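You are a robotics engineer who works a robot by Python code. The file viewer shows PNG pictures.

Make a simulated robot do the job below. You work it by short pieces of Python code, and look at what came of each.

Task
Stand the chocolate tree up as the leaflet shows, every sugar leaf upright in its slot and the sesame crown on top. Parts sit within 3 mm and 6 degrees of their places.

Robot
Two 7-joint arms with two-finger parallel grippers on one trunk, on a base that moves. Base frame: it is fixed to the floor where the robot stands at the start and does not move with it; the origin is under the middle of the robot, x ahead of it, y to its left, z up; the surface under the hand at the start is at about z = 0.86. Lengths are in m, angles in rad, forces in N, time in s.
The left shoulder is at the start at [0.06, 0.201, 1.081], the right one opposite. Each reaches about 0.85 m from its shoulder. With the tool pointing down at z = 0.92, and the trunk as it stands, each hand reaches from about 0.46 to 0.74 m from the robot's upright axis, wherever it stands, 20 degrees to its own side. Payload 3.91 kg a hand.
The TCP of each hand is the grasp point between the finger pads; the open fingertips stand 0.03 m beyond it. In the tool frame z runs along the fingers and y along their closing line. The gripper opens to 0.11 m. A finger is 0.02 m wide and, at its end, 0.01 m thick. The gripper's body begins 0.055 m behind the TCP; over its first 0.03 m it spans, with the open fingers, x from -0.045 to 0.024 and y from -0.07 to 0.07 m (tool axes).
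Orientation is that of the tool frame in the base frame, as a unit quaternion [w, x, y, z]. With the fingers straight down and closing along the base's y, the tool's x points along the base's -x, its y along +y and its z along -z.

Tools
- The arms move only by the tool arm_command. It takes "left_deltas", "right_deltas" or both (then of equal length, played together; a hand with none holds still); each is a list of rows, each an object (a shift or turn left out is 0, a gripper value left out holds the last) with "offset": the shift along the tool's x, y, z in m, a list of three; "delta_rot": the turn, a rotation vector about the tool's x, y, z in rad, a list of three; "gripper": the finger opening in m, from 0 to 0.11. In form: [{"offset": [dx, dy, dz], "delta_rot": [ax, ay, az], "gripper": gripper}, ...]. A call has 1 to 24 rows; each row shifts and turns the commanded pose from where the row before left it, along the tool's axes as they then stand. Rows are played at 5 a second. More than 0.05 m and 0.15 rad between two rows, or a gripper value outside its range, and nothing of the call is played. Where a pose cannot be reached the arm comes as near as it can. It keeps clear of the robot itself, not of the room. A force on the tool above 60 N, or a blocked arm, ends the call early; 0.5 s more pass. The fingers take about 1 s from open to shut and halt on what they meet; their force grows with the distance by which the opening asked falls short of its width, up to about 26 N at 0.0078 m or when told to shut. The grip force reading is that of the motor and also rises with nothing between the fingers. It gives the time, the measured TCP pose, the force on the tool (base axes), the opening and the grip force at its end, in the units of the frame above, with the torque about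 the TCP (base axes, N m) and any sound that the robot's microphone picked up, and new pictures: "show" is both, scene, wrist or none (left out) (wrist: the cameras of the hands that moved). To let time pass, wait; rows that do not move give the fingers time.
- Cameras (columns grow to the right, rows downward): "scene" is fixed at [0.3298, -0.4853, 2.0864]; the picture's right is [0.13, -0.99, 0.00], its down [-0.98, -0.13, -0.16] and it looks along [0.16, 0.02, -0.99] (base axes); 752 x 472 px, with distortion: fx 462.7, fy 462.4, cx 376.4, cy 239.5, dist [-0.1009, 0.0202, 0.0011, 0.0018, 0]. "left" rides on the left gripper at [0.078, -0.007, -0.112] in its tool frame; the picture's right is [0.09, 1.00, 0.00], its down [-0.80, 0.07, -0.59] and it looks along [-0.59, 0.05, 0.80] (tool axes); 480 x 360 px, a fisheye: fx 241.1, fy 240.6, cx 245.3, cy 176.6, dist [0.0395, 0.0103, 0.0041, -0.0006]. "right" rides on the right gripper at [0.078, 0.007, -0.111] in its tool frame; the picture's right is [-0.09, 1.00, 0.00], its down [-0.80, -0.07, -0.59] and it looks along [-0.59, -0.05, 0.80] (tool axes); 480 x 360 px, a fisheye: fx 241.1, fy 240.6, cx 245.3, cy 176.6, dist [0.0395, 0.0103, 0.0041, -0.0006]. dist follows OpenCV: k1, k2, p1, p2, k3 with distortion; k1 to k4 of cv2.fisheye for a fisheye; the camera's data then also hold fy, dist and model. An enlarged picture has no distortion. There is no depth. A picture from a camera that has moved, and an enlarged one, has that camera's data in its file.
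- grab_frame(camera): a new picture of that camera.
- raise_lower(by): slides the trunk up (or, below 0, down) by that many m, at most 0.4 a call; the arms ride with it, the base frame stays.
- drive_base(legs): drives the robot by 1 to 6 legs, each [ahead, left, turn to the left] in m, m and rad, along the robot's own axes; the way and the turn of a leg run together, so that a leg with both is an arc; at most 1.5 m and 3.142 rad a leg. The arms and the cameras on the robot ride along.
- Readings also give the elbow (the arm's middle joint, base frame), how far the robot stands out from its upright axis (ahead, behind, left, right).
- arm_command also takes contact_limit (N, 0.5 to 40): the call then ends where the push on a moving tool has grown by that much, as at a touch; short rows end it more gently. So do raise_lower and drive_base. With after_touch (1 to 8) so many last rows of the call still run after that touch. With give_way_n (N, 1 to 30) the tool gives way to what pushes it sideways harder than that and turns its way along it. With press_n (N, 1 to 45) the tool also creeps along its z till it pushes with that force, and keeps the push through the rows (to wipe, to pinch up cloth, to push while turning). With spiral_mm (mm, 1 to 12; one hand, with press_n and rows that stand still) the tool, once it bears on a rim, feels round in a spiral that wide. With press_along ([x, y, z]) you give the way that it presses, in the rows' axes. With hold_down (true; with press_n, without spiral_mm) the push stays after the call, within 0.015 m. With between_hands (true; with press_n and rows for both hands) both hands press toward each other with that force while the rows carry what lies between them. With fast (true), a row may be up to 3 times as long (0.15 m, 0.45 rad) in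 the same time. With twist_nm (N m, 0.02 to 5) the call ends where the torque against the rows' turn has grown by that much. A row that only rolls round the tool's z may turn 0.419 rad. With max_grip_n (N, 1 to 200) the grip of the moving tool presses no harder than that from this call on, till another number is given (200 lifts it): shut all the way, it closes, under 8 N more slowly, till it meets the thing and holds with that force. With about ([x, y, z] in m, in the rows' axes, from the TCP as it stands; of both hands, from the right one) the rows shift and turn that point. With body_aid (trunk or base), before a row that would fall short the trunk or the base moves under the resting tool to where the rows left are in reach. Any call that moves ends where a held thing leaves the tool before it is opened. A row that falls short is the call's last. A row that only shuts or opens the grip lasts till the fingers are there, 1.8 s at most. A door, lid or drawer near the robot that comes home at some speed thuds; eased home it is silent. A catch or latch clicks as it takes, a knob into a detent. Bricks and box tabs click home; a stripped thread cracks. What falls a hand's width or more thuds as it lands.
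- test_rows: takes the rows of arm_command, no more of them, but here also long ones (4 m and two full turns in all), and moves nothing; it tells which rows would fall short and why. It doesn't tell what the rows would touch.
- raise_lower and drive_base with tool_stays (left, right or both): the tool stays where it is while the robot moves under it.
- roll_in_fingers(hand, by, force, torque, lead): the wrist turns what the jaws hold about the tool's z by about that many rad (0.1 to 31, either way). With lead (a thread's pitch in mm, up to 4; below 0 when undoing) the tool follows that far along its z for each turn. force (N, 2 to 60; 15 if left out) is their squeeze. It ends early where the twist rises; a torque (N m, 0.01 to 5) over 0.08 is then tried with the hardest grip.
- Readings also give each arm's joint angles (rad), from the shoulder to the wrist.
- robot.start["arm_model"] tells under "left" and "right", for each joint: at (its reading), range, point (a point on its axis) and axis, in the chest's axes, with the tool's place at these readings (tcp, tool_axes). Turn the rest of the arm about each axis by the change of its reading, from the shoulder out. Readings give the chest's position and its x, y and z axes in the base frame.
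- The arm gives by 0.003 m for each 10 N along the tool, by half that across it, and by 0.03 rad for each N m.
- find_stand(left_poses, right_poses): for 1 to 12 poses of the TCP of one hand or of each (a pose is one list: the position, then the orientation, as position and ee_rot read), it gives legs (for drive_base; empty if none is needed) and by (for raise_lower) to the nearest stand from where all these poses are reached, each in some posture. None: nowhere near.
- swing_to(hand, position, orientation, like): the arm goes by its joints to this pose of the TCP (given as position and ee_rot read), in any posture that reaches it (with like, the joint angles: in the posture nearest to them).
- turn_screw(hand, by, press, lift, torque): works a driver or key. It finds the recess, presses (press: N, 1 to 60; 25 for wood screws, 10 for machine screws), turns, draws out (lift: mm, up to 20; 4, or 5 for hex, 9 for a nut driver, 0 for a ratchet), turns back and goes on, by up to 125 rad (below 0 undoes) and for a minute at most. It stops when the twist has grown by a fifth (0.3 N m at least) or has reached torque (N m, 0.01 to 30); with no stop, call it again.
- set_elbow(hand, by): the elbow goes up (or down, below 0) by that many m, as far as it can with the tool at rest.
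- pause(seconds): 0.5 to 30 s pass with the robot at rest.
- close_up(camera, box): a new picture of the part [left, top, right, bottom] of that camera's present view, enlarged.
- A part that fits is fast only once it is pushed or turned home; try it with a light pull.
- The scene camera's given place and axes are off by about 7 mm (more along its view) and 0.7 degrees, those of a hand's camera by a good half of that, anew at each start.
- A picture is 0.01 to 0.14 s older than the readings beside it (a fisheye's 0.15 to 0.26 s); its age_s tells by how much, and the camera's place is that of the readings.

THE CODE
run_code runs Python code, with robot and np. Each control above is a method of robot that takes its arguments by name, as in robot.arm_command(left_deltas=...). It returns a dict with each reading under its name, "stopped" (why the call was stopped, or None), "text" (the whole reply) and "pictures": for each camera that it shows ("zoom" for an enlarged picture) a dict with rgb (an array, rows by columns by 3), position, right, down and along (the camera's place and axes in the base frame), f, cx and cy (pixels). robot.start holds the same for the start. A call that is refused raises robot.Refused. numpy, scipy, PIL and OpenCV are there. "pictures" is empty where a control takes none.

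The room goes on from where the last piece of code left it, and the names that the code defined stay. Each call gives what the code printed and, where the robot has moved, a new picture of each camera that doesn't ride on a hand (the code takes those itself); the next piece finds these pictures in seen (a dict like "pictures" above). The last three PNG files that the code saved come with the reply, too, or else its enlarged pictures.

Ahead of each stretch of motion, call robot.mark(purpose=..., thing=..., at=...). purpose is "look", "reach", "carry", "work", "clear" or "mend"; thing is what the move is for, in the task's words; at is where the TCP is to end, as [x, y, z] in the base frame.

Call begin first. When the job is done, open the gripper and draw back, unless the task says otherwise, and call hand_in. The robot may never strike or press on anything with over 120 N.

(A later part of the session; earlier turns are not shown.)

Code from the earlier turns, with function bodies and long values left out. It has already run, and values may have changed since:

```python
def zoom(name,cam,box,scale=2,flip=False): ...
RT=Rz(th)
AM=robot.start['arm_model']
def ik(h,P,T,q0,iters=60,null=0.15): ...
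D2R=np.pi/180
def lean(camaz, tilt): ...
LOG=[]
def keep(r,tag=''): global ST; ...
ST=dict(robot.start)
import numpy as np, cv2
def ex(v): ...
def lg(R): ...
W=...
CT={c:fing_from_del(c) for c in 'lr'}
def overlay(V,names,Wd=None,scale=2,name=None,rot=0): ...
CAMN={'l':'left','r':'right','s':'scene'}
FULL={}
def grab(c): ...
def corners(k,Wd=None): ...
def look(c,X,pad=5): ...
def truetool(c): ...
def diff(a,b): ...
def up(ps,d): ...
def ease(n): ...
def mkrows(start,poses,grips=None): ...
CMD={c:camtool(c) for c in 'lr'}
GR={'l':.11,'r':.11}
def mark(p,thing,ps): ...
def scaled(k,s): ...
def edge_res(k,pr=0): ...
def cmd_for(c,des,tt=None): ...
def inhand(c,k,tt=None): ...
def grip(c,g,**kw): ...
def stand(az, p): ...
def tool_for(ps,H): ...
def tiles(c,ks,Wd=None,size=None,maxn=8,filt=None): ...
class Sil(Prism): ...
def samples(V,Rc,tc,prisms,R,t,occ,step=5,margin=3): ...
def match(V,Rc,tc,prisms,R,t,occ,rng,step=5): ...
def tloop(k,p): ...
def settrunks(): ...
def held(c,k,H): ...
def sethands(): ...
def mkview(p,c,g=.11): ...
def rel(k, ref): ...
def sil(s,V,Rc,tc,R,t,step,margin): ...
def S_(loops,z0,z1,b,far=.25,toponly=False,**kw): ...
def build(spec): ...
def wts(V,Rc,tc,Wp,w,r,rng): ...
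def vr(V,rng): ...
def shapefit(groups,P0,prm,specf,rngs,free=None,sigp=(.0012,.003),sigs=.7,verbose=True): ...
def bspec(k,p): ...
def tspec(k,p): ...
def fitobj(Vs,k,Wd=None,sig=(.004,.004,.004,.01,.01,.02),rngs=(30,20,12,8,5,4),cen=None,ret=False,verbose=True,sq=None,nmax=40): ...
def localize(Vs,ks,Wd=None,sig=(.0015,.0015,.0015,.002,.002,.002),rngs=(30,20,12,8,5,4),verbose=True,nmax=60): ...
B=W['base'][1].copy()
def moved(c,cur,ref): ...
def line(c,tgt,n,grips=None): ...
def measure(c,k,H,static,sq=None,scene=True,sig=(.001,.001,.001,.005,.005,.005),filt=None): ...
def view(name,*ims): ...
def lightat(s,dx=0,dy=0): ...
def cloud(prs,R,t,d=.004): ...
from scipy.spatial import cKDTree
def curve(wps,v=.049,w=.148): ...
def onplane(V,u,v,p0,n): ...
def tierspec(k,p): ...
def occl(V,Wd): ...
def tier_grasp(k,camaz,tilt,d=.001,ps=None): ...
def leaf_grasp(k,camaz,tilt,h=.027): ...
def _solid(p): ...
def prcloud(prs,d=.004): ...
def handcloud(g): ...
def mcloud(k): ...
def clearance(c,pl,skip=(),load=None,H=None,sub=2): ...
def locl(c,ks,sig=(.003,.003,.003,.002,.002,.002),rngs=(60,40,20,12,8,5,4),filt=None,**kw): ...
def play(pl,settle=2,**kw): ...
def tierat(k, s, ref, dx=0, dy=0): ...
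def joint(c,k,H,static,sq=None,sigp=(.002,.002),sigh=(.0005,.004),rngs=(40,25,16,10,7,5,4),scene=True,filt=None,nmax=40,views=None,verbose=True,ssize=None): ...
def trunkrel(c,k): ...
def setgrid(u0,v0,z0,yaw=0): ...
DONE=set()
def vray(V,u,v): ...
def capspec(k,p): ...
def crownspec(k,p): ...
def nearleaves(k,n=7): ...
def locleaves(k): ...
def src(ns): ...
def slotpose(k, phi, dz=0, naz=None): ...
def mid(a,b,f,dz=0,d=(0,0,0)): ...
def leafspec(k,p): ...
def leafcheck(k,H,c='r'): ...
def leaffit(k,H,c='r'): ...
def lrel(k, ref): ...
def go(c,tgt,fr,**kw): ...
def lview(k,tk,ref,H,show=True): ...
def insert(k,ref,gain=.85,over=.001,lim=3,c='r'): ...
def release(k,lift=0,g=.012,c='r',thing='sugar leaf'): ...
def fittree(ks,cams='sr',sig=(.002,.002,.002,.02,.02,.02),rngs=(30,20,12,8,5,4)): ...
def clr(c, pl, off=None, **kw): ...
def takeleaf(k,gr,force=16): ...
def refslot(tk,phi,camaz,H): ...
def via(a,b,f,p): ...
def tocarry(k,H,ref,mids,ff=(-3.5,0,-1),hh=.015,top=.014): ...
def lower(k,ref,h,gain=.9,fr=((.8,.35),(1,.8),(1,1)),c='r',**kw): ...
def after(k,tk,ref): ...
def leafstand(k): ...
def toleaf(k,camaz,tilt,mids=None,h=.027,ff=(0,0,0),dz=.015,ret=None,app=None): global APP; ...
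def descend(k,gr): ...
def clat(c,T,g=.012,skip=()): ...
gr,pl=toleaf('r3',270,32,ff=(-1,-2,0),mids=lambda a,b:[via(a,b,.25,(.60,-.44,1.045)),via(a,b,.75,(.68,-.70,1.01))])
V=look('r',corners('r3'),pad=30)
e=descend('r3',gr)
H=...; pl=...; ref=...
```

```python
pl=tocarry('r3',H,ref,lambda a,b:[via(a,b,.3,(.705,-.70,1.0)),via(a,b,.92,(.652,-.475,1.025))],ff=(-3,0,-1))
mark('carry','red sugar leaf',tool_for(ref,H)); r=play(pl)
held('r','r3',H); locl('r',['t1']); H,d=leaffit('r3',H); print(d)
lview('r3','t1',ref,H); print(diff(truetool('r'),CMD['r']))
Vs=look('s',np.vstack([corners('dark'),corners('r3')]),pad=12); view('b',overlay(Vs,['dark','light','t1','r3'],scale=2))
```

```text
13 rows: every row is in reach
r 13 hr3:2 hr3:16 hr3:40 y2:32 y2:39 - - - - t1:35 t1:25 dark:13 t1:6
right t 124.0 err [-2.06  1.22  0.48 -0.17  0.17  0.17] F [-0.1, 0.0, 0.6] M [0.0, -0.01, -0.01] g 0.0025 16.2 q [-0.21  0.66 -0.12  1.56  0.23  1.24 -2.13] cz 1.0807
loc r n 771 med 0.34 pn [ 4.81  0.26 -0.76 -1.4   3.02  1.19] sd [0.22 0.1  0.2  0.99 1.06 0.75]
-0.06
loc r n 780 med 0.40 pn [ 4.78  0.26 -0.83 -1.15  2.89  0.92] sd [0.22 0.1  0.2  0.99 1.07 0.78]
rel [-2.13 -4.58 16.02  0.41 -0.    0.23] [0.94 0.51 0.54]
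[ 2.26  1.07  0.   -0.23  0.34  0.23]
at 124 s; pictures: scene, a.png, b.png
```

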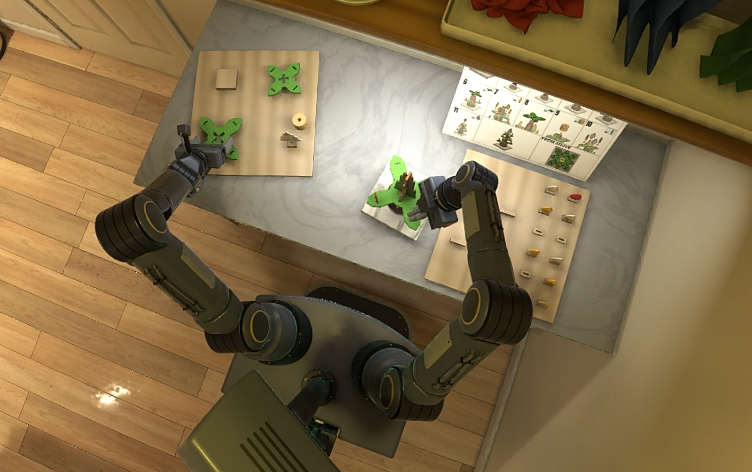

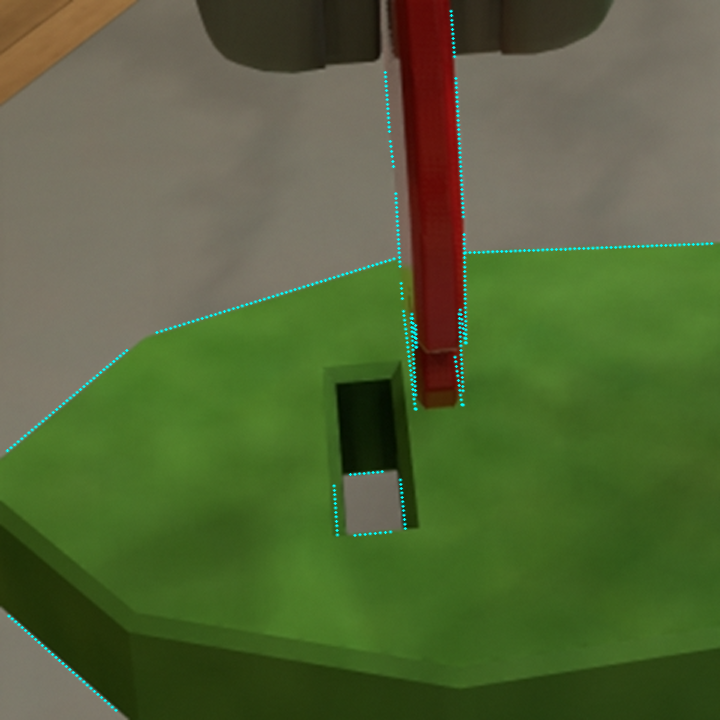

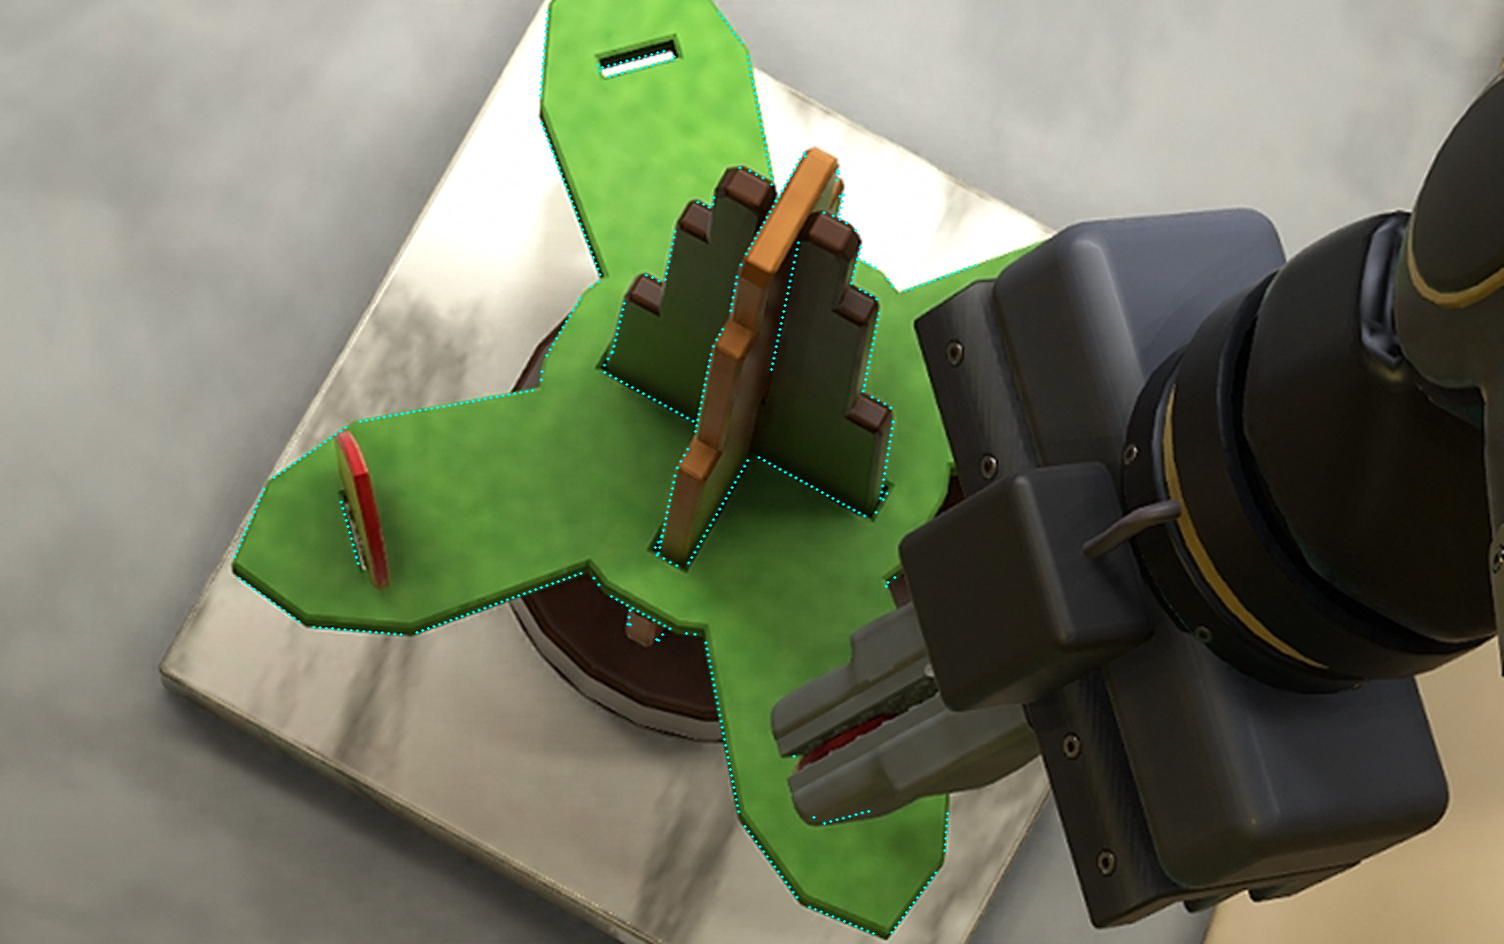

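```python
def nudgeH(H,dz):
    # shift the held leaf across the camera's ray so that it shows dz mm higher
    ray=H[1]-CT['r'][1]; ray/=np.linalg.norm(ray); upv=H[0][:,0]-ray*(H[0][:,0]@ray); n2=upv@upv; return [H[0],H[1]+upv*dz/1e3]
H=nudgeH(H,.45); held('r','r3',H); print(leafcheck('r3',H),lrel('r3',ref))
r=lower('r3',ref,.0102,gain=.95)
lview('r3','t1',ref,H)
```

```text
[0.55 0.05 0.16] [-1.92 -4.59 16.32  0.41 -0.    0.23]
right t 125.1 err [-1.55 -1.23 -1.51 -0.47  0.3   0.33] F [0.6, 0.6, 0.9] M [-0.02, 0.0, 0.01] g 0.0025 16.3 q [-0.2   0.65 -0.12  1.59  0.23  1.22 -2.15] cz 1.0807
loc r n 739 med 0.29 pn [ 2.6  -0.62  0.19  0.25  2.41  0.53] sd [0.23 0.1  0.19 0.94 1.05 0.82]
rel [-1.92  3.16  9.32  0.37  0.13  0.22] [0.56 0.05 0.16]
at 125 s; pictures: scene, a.png
```

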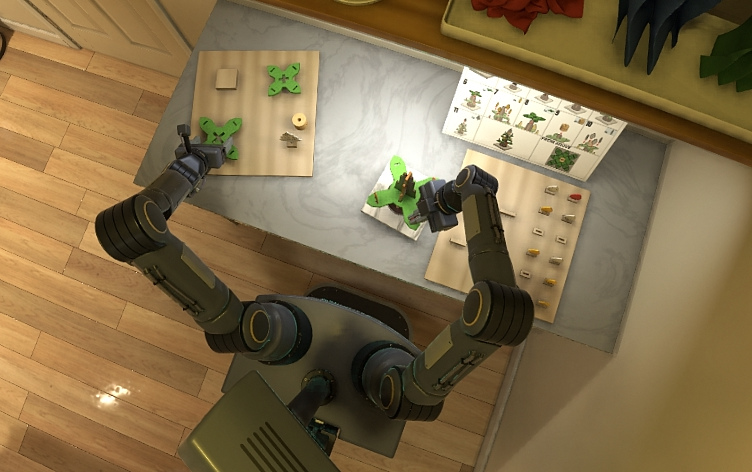

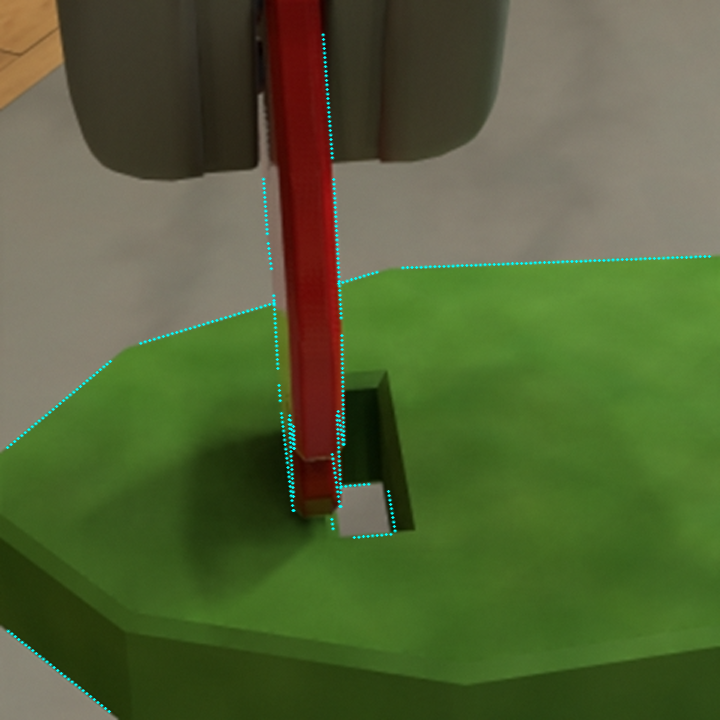

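```python
r=keep(robot.pause(seconds=.6)); print(r['time_s'],r['right_position'],r['right_mean force'],r['right_joint angles'],r['chest position'],r['robot x, y, heading'])
lview('r3','t1',ref,H); print(diff(truetool('r'),CMD['r']))
for l in LOG[-6:]: print(l[1]['time_s'],l[1]['right_position'],l[1]['right_joint angles'],l[1]['chest position'],l[1]['robot x, y, heading'])
```

```text
125.7 [0.5475, -0.5474, 0.9961] [-0.33, -0.15, 0.01] [-0.204, 0.654, -0.12, 1.59, 0.232, 1.22, -2.147] [0.136, -0.3638, 1.0807] [0.1323, -0.3647, -0.223]
loc r n 748 med 0.30 pn [ 2.65 -0.64  0.35  0.3   2.39  0.43] sd [0.23 0.1  0.19 0.95 1.05 0.82]
rel [-1.93  3.17  9.58  0.37  0.13  0.21] [0.58 0.05 0.16]
[ 0.64 -2.19 -0.59 -0.45  0.43  0.34]
117.7 [0.5549, -0.951, 0.9511] [0.543, 0.984, -0.267, 0.648, 0.375, 1.663, -2.278] [0.1354, -0.3654, 1.0815] [0.1323, -0.3647, -0.223]
118.8 [0.5576, -0.9494, 0.9206] [0.546, 1.031, -0.297, 0.658, 0.412, 1.62, -2.299] [0.1354, -0.3654, 1.0813] [0.1323, -0.3647, -0.223]
120.3 [0.5574, -0.949, 0.921] [0.545, 1.025, -0.295, 0.67, 0.412, 1.611, -2.304] [0.1354, -0.3654, 1.0813] [0.1323, -0.3647, -0.223]
124.0 [0.5539, -0.5463, 1.002] [-0.213, 0.66, -0.12, 1.559, 0.234, 1.243, -2.133] [0.136, -0.3638, 1.0807] [0.1323, -0.3647, -0.223]
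125.1 [0.5475, -0.5474, 0.9959] [-0.204, 0.654, -0.12, 1.59, 0.23, 1.22, -2.147] [0.136, -0.3638, 1.0807] [0.1323, -0.3647, -0.223]
125.7 [0.5475, -0.5474, 0.9961] [-0.204, 0.654, -0.12, 1.59, 0.232, 1.22, -2.147] [0.136, -0.3638, 1.0807] [0.1323, -0.3647, -0.223]
at 126 s; pictures: scene, a.png
```

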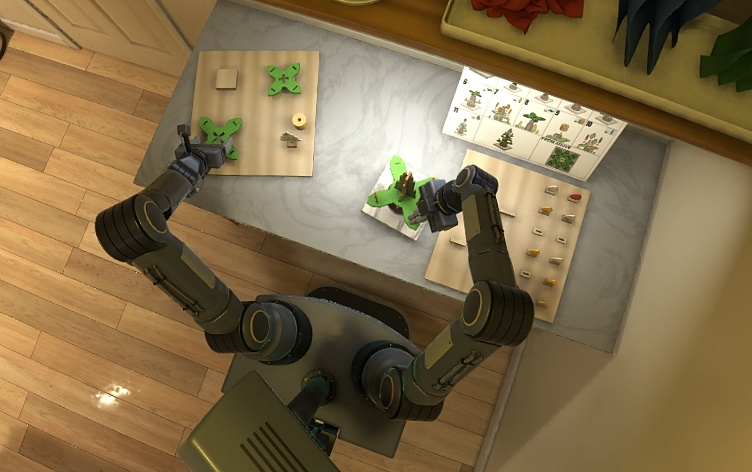

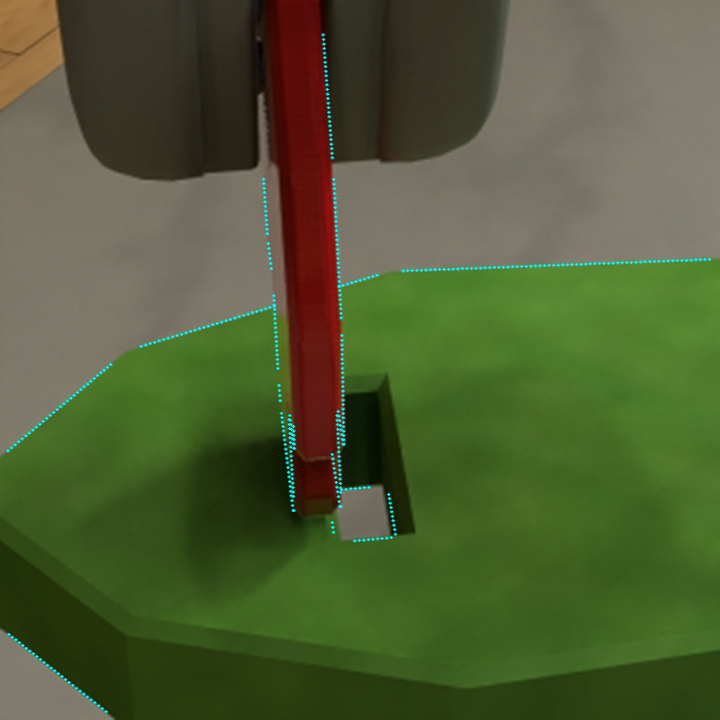

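```python
r=lower('r3',ref,.0094,gain=.8,fr=((.4,.4),(.8,.8),(1,1)))
lview('r3','t1',ref,H); print(diff(truetool('r'),CMD['r']),RT.T@r['right_position']-CMD['r'][1])
```

```text
right t 126.8 err [-3.43 -1.58  1.99 -0.41  0.03  0.47] F [-0.7, 0.2, -0.2] M [0.01, 0.02, 0.01] g 0.0025 15.8 q [-0.21  0.65 -0.12  1.59  0.23  1.21 -2.14] cz 1.0807
loc r n 748 med 0.29 pn [ 3.6   0.25 -1.71 -1.23  3.16  0.35] sd [0.23 0.09 0.18 0.93 1.04 0.79]
rel [ 0.41  1.01 10.6  -0.02  0.2   0.24] [-0.15  0.05  0.16]
[-0.26 -1.71  0.64 -0.47  0.21  0.5 ] [-0.0026 -0.0005  0.0012]
at 127 s; pictures: scene, a.png
```

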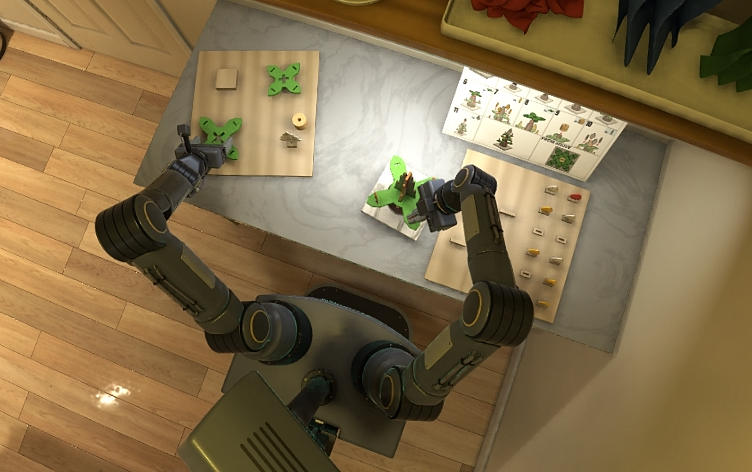

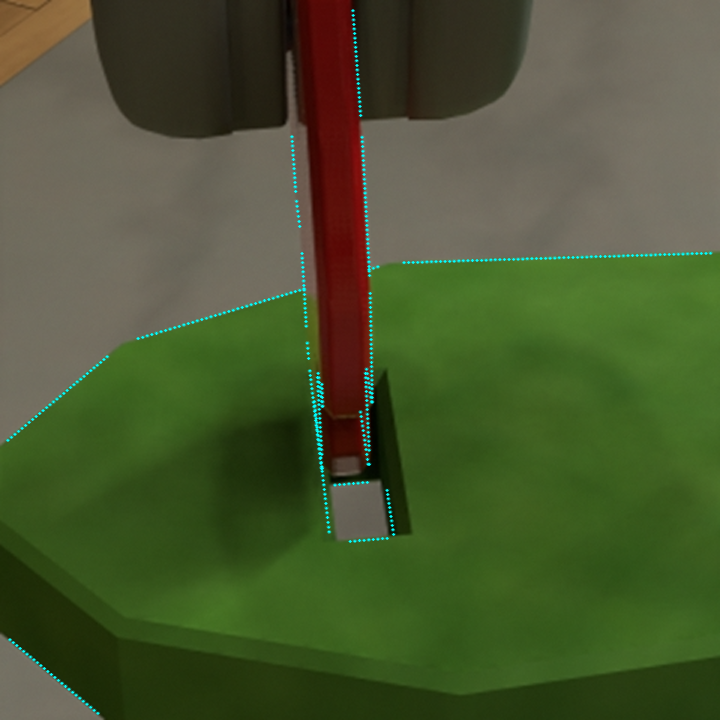

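```python
r=lower('r3',ref,.0068,gain=1.0,fr=((1,.1),(1,.55),(1,1)))
lview('r3','t1',ref,H)
```

```text
right t 128.0 err [-3.26 -0.4   1.13 -0.1   0.2   0.02] F [-0.2, -0.2, -0.3] M [0.01, 0.01, 0.0] g 0.0025 16.2 q [-0.2   0.66 -0.12  1.6   0.24  1.2  -2.15] cz 1.0807
loc r n 750 med 0.33 pn [ 3.12 -1.07 -2.29  0.01  2.68  1.48] sd [0.23 0.09 0.18 0.92 1.04 0.85]
rel [ 0.41  0.29  5.51 -0.11 -0.31 -0.3 ] [0.86 0.05 0.15]
at 128 s; pictures: scene, a.png
```

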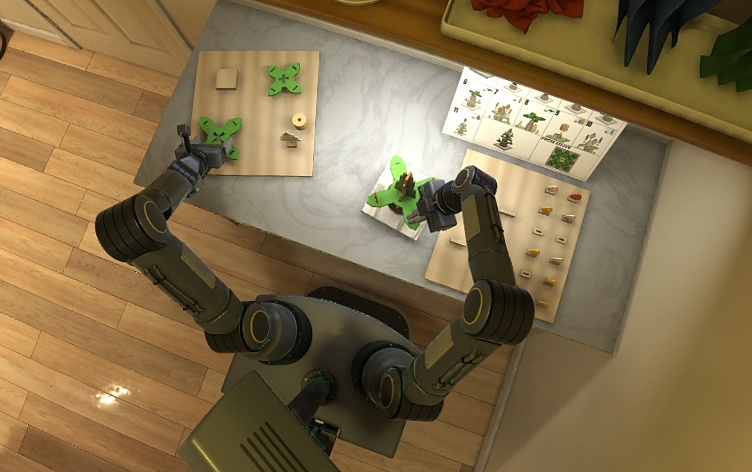

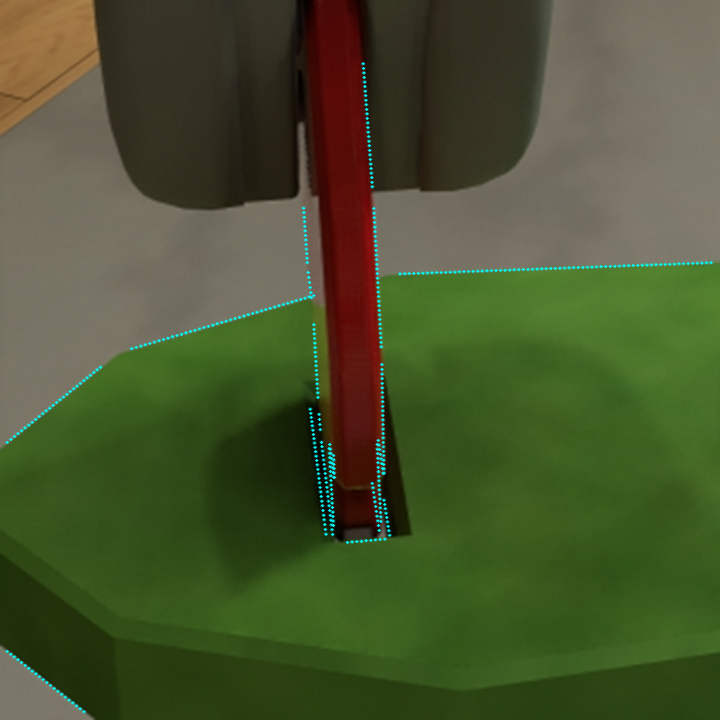

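```python
r=lower('r3',ref,.0002,gain=.5,fr=((.6,.6),(1,1)),contact_limit=3)
lview('r3','t1',ref,H,show=False); e=lrel('r3',ref)
if abs(e[2])<1.6 and abs(e[0])<1.3 and abs(e[1])<1.2:
    release('r3',0 if abs(e[2])<.5 else -e[2]/1e3*.8,thing='red sugar leaf'); after('r3','t1',ref)
```

```text
right t 129.0 err [-2.68 -0.1   0.79 -0.18  0.31  0.23] F [0.5, -0.3, 0.2] M [0.03, 0.0, -0.02] g 0.0025 16.3 q [-0.2   0.67 -0.12  1.59  0.24  1.19 -2.15] cz 1.0807
loc r n 729 med 0.34 pn [ 3.13  0.2  -0.72 -3.35  1.03  4.78] sd [0.22 0.09 0.18 0.92 1.03 0.86]
rel [ 0.81 -0.59  0.93  0.13  0.08  0.29] [-1.95  0.25  0.16]
released 129.9 0.0123 [-0.7, -0.1, 0.1] None
loc r n 718 med 0.28 pn [ 3.4  -0.38 -1.27 -0.33  1.38  1.95] sd [0.22 0.09 0.18 0.9  1.01 0.86]
stands [-0.04 -0.41  0.   -0.75 -0.18 -1.6 ] [-0.97 -0.29 -0.44]
at 130 s; pictures: scene, a.png
```

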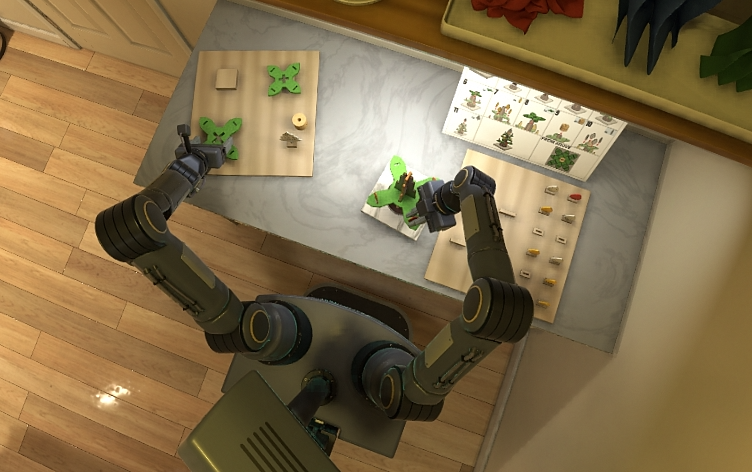

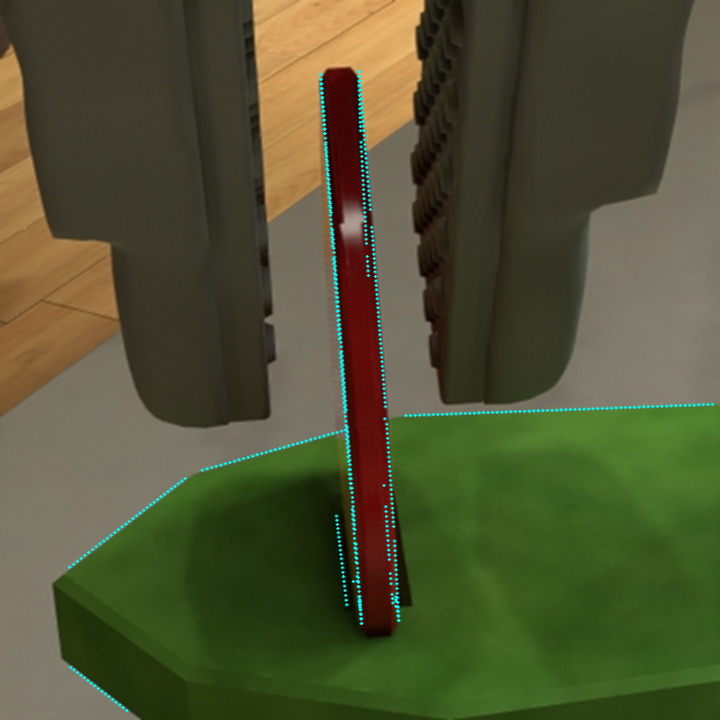

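```python
W['r3']=ref
def L(camaz,tilt,p): return [lean(camaz,tilt),np.array(p,float)]
gr,pl=toleaf('r1',90,35,ff=(-1,-1,0),mids=lambda a,b:[L(275,22,(.675,-.52,1.045)),L(215,14,(.73,-.62,1.045)),L(155,18,(.79,-.71,1.025)),L(110,30,(.85,-.775,.995))])
def test2(pl):
    for c,o in pl.items():
        n=len(o[0]); idx=np.unique(np.round(np.linspace(0,n-1,min(n,24))).astype(int)); rows=mkrows(CMD[c],[o[1][i] for i in idx])
        print(c,n,robot.test_rows(**{CAMN[c]+'_deltas':rows})['text'])
test2(pl); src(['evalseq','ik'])
```

```text
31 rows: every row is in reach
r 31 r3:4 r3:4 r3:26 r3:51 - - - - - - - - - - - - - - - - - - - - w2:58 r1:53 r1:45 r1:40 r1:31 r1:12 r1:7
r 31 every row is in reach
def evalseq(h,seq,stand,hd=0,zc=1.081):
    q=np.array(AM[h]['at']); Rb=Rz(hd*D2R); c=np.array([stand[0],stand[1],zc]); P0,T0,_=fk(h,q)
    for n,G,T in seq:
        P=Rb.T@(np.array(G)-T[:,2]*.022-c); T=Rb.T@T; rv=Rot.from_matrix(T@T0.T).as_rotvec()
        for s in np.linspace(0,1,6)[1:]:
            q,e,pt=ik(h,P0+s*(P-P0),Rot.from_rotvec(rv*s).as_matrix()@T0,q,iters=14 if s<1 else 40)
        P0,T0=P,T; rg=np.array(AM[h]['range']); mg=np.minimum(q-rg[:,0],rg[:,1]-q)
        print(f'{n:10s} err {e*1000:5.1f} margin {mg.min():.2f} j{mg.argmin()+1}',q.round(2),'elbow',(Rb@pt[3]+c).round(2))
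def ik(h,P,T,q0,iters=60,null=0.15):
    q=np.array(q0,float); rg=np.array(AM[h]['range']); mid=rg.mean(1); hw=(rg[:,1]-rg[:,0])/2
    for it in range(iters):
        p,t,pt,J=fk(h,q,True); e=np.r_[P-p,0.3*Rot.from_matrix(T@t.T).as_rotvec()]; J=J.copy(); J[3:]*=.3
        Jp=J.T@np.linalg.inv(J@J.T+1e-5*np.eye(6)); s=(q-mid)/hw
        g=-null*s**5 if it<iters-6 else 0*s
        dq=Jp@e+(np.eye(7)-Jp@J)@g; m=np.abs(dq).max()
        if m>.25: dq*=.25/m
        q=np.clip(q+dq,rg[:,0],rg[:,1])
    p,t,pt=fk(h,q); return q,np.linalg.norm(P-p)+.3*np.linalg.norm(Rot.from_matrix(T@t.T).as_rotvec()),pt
at 130 s; pictures: scene
```

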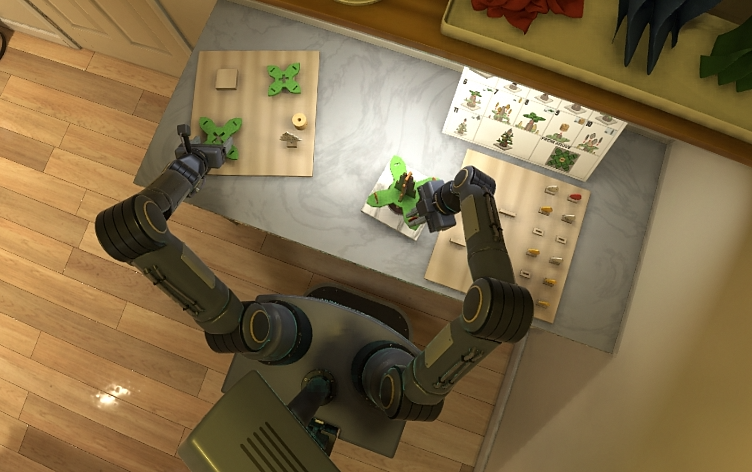

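```python
mark('reach','red sugar leaf',gr); r=play(pl)
Vt=locleaves('r1'); print(diff(truetool('r'),up(gr,.032)), diff(truetool('r'),CMD['r']))
V=look('r',corners('r1'),pad=40); view('a',overlay(V,['r1','w1'],scale=1.5,rot=2))
```

```text
right t 137.1 err [-1.32  2.11  0.51 -0.21  0.18  0.23] F [0.0, 0.0, -0.6] M [-0.02, 0.02, -0.03] g 0.0162 0.1 q [-0.12  1.34 -1.3   0.66  0.32  1.16  1.24] cz 1.0806
loc r n 646 med 0.38 pn [ 0.61  0.69 -2.23 -1.36  0.52 -0.85] sd [0.09 0.19 0.22 1.69 0.84 0.4 ]
[ 0.5   3.87 -1.27 -0.29  0.21  0.18] [-0.5   2.87 -1.27 -0.29  0.21  0.18]
at 137 s; pictures: scene, a.png
```

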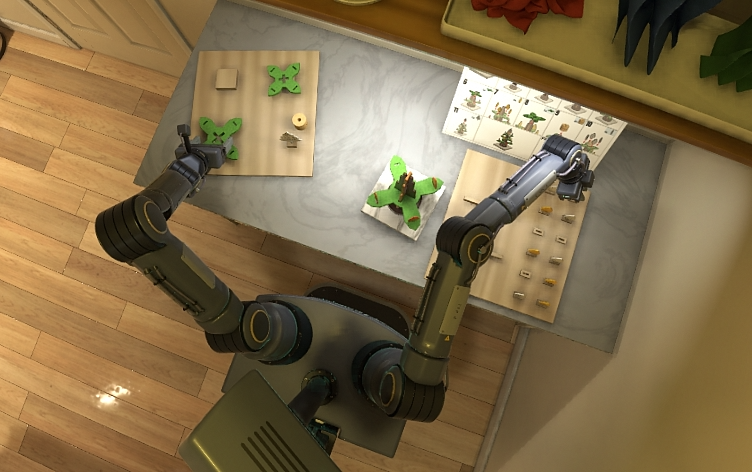

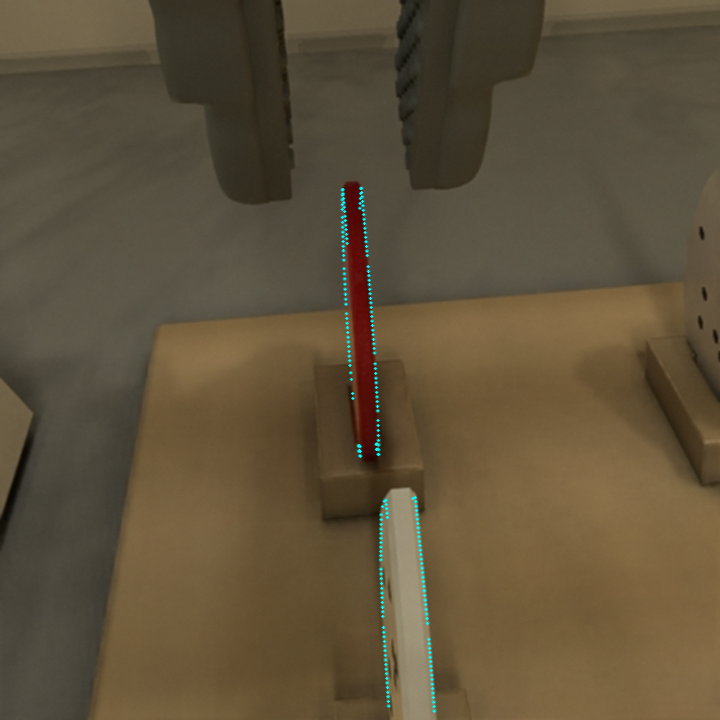

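```python
e=descend('r1',gr)
if abs(e[0])<1.4:
    H=takeleaf('r1',gr)
    ref=refslot('t1',35,125,H); T=tool_for(ref,H); print(T)
    pl=tocarry('r1',H,ref,lambda a,b:[via(a,b,.03,(.863,-.735,1.005)),via(a,b,.15,(.845,-.50,1.05)),via(a,b,.55,(.815,-.36,1.045))],ff=(-1,0,0))
view('a',FULL['r']['rgb'])
```

```text
right t 138.2 err [-3.37  0.71 -1.31 -0.03  0.28  0.47] F [-0.4, 0.0, -0.3] M [0.0, 0.02, 0.02] g 0.0162 0.1 q [-0.1   1.38 -1.28  0.69  0.33  1.1   1.25] cz 1.0806
loc r n 774 med 0.51 pn [ 0.75  1.75 -1.71 -4.37  2.92 -0.69] sd [0.07 0.15 0.22 1.77 0.85 0.38]
grasp err [-2.   -0.47 -0.89  0.01  0.24  0.24]
at 138 s; pictures: scene, a.png
```

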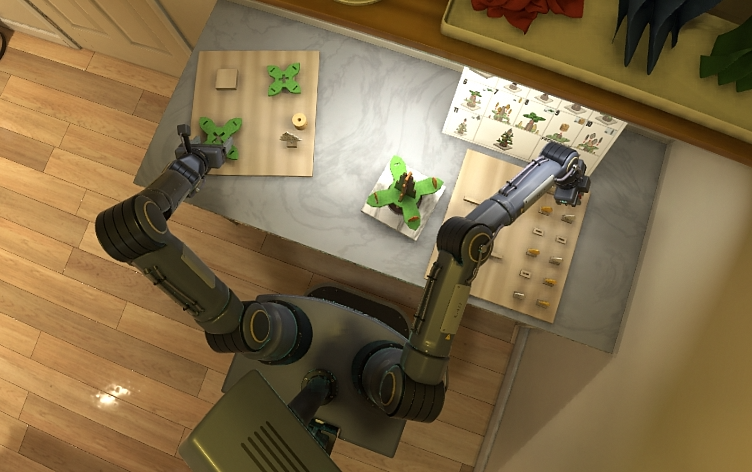

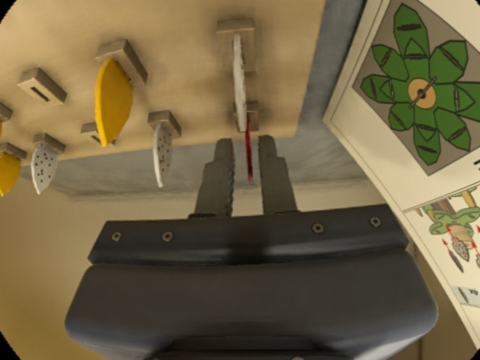

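```python
def takeleaf(k,gr,force=16,e=None):
    if e is not None and abs(e[0])>.8:
        ps=[[CMD['r'][0],CMD['r'][1]-np.array([e[0]*.9,0,0])/1e3]]; rows=mkrows(CMD['r'],ps); CMD['r']=ps[0]
        r=keep(robot.arm_command(right_deltas=rows+[{'gripper':0.}],max_grip_n=force)); GR['r']=0; grab('r'); print('grip',r['time_s'],r['right_grip_width'],r['right_grasp_force'],r['right_ft_force'],r['stopped'])
    else: r=grip('r',0,max_grip_n=force)
    locleaves(k); H=inhand('r',k); print('H',H[1].round(4),(lg(H[0]@(gr[0].T@W[k][0]).T)/D2R).round(2),'mean F',r.get('right_mean force'))
    n=H[0][:,2]; y=np.array([0,np.sign(n[1]),0.]); ax=np.cross(n,y); H=[ex(ax)@H[0],H[1].copy()]; H[1][1]=-.0003; DONE.add(k); return H
H=takeleaf('r1',gr,e=e)
ref=refslot('t1',35,125,H); T=tool_for(ref,H); print(T)
pl=tocarry('r1',H,ref,lambda a,b:[via(a,b,.03,(.863,-.735,1.005)),via(a,b,.15,(.845,-.50,1.05)),via(a,b,.55,(.815,-.36,1.045))],ff=(-1,0,0))
view('a',FULL['r']['rgb'])
```

```text
grip 139.3 0.0023 10.5 [-0.1, -0.7, 0.3] None
loc r n 626 med 0.50 pn [-0.15  2.22 -1.79  1.64 -0.69  1.1 ] sd [0.06 0.14 0.19 1.59 0.77 0.37]
H [ 0.0154 -0.0002  0.0438] [-0.02 -0.38  0.29] mean F None
[array([[-0.4733,  0.8195,  0.3233],
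       [ 0.6737,  0.5731, -0.4665],
       [-0.5676, -0.003 , -0.8233]]), array([ 0.7696, -0.3099,  0.9847])]
16 rows: every row is in reach
r 16 hr1:1 hr1:16 w1:37 w1:31 w1:51 - - - - light:47 light:32 light:27 dark:19 dark:15 t1:14 t1:6
at 139 s; pictures: scene, a.png
```

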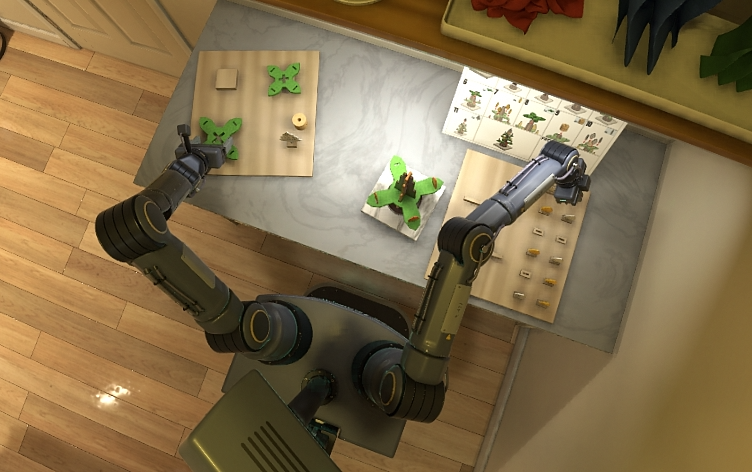

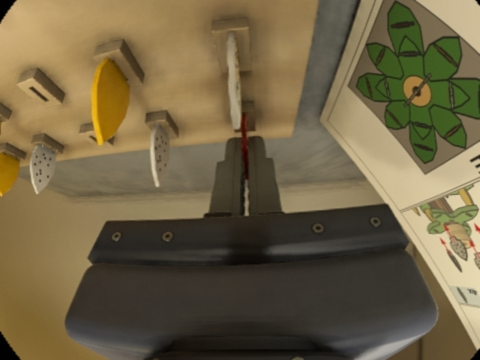

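```python
def armcheck(c,pl,every=2):
    h=CAMN[c]; q=np.array(ST[h+'_joint angles']); Rc=RT.T@np.array(ST['chest axes']).T; cc=RT.T@np.array(ST['chest position']); out=[]
    ks=[k for k in W if W[k][1][2]>.87 and np.linalg.norm(W[k][1][:2]-B[:2])<.12]; tr=cKDTree(np.vstack([mcloud(k)@W[k][0].T+W[k][1] for k in ks]))
    for i,ps in enumerate(pl[c][1]):
        q,e,pt=ik(h,Rc.T@(ps[1]-cc),Rc.T@ps[0],q,iters=12,null=0.02); P=np.array(pt)@Rc.T+cc
        seg=np.vstack([np.linspace(P[3],P[5],20),np.linspace(P[5],P[6],4)]); d=tr.query(seg)[0].min()
        sh=(np.interp(seg[:,2]+.04,[1.1,1.2,1.3,1.4],[1.0,.95,.89,.83])-seg[:,0]).min(); rg=np.array(AM[h]['range']); mg=np.minimum(q-rg[:,0],rg[:,1]-q)
        out.append((d,sh,seg[:,1].min()+1.03,mg.min(),mg.argmin()+1,e))
    o=np.array(out); j=o[:,3].argmin(); print('arm axis to tree %.3f shelf %.3f wall %.3f; joint margin %.2f (j%d) ikerr %.4f'%(o[:,0].min(),o[:,1].min(),o[:,2].min(),o[j,3],o[j,4],o[:,5].max()),'q',q.round(2),'elbow',P[3].round(2))
pl=tocarry('r1',H,ref,lambda a,b:[via(a,b,.03,(.863,-.735,1.005)),via(a,b,.12,(.852,-.50,1.05)),via(a,b,.5,(.825,-.345,1.045))],ff=(-1,0,0))
armcheck('r',pl)
```

```text
17 rows: every row is in reach
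r 17 hr1:1 hr1:15 w1:37 w1:31 w1:47 - - - - - light:49 light:46 light:40 dark:25 dark:18 t1:14 t1:6
arm axis to tree 0.108 shelf 0.068 wall 0.318; joint margin 0.45 (j6) ikerr 0.0000 q [-1.15  1.38 -1.15  1.17  0.25  1.12  1.35] elbow [ 0.41 -0.27  1.25]
at 139 s; pictures: scene
```

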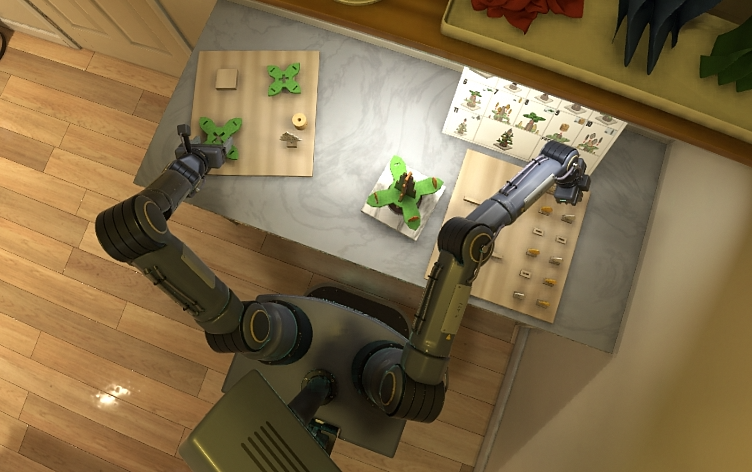

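```python
pl=tocarry('r1',H,ref,lambda a,b:[via(a,b,.03,(.857,-.735,1.0)),via(a,b,.1,(.842,-.50,1.028)),via(a,b,.45,(.825,-.345,1.032))],ff=(-1,0,0))
armcheck('r',pl)
mark('carry','red sugar leaf',tool_for(ref,H)); r=play(pl)
held('r','r1',H); locl('r',['t1']); H,d=leaffit('r1',H); print(d)
lview('r1','t1',ref,H); print(diff(truetool('r'),CMD['r']))
```

```text
17 rows: every row is in reach
r 17 hr1:1 hr1:15 w1:36 w1:29 w1:42 - - - - light:50 light:39 light:40 light:37 dark:24 dark:18 t1:13 t1:6
arm axis to tree 0.108 shelf 0.089 wall 0.318; joint margin 0.46 (j6) ikerr 0.0000 q [-1.15  1.38 -1.15  1.17  0.25  1.12  1.35] elbow [ 0.41 -0.27  1.25]
right t 143.3 err [-4.34 -0.44  1.74 -0.3   0.5   0.2 ] F [0.6, 0.0, -0.1] M [0.0, -0.01, 0.0] g 0.0024 15.9 q [-1.18  1.41 -1.23  1.18  0.34  1.14  1.29] cz 1.0805
loc r n 689 med 0.40 pn [-0.78  3.36 -1.51 -2.78  0.99  2.86] sd [0.22 0.1  0.2  0.98 1.02 0.78]
-0.22
loc r n 697 med 0.41 pn [-0.77  3.42 -1.44 -2.68  1.02  3.  ] sd [0.22 0.1  0.2  0.99 1.03 0.78]
rel [ 4.79  1.34 15.81  0.72  0.06  0.38] [ 0.3  -0.12 -0.12]
[-4.6   3.37  0.8  -0.46  0.56  0.38]
at 143 s; pictures: scene, a.png
```

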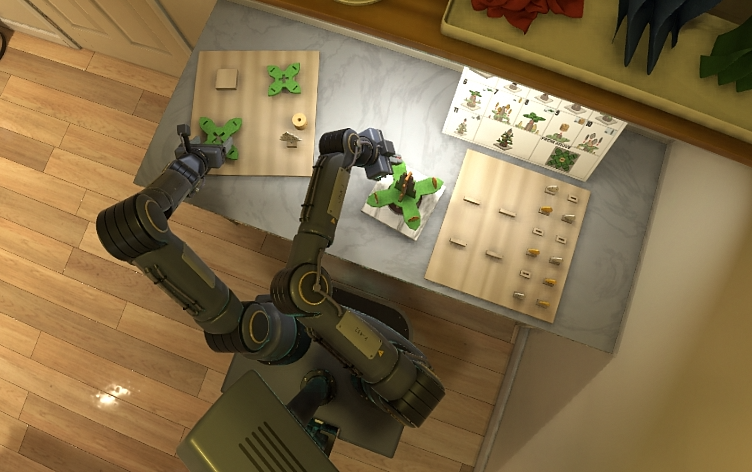

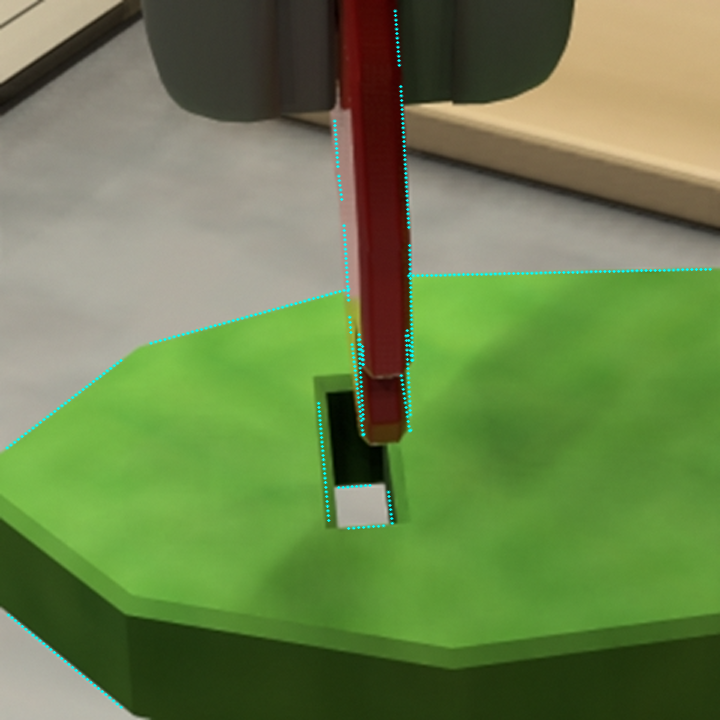

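```python
r=lower('r1',ref,.0105,gain=.8,fr=((.45,.3),(.85,.7),(1,1)))
lview('r1','t1',ref,H); print(diff(truetool('r'),CMD['r']))
```

```text
right t 144.4 err [-4.94  2.07  0.4  -0.46  0.42  0.41] F [0.3, -0.3, 0.4] M [0.0, -0.01, 0.0] g 0.0024 16.3 q [-1.17  1.42 -1.23  1.19  0.34  1.12  1.29] cz 1.0805
loc r n 684 med 0.41 pn [-0.59  1.8  -2.21 -2.15  0.7   2.85] sd [0.21 0.1  0.19 0.94 0.99 0.8 ]
rel [1.82 0.06 8.38 0.28 0.18 0.35] [ 0.29 -0.12 -0.12]
[-5.03  4.27 -1.35 -0.58  0.46  0.57]
at 144 s; pictures: scene, a.png
```

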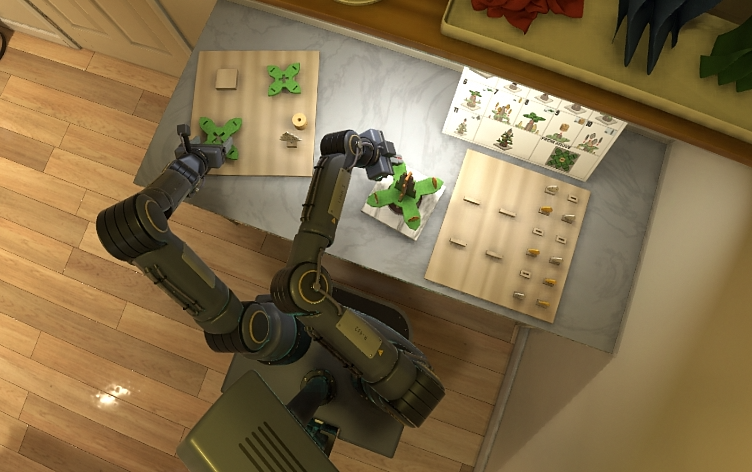

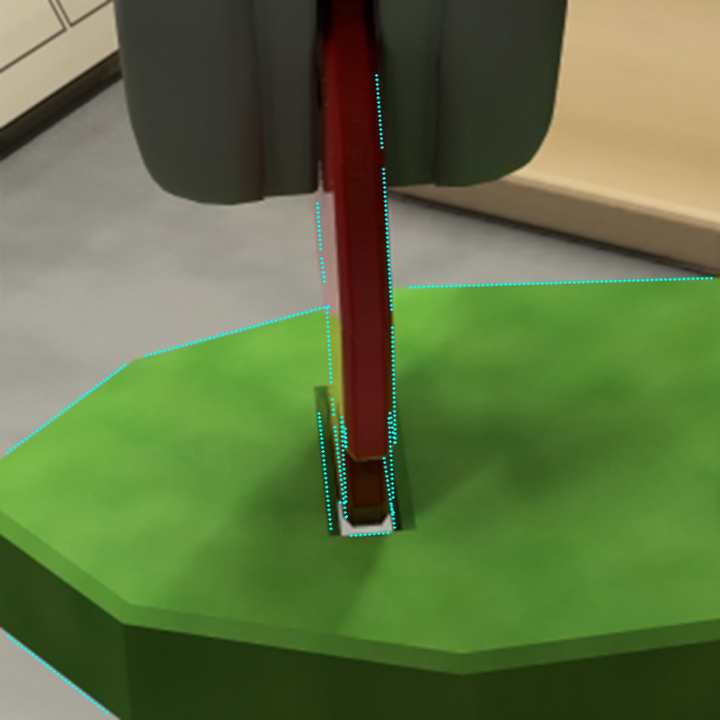

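```python
def seat(k,tk,ref,H,thing,gain=1.0,g=.012):
    r=lower(k,ref,.0004,gain=gain,fr=((.9,.05),(1,.3),(1,.7),(1,1)),contact_limit=3)
    lview(k,tk,ref,H); e=lrel(k,ref)
    if abs(e[2])<1.7 and abs(e[0])<1.3 and abs(e[1])<1.2 and not r['stopped']:
        release(k,0 if abs(e[2])<.5 else -e[2]/1e3*.8,thing=thing,g=g); after(k,tk,ref); W[k]=ref; return True
    return False
seat('r1','t1',ref,H,'red sugar leaf')
```

```text
right t 145.8 err [-3.27  1.61  0.25 -0.07  0.37  0.2 ] F [-0.5, -0.2, 0.5] M [-0.01, 0.0, 0.01] g 0.0024 15.5 q [-1.17  1.43 -1.22  1.19  0.35  1.1   1.3 ] cz 1.0805
loc r n 667 med 0.33 pn [-1.67  2.25 -1.67 -1.82 -1.55 -1.95] sd [0.22 0.1  0.18 0.92 0.96 0.86]
rel [-0.18 -0.12  0.87 -0.27 -0.15 -0.35] [-1.39 -0.67 -0.13]
released 146.7 0.0122 [0.1, 0.0, 1.1] None
loc r n 681 med 0.35 pn [-0.95  1.69 -0.87 -2.39  0.55  2.06] sd [0.21 0.1  0.18 0.91 0.94 0.86]
stands [-0.03 -0.11 -0.02  0.04  0.37  0.09] [-1.83 -0.04 -0.22]
at 147 s; pictures: scene, a.png
```

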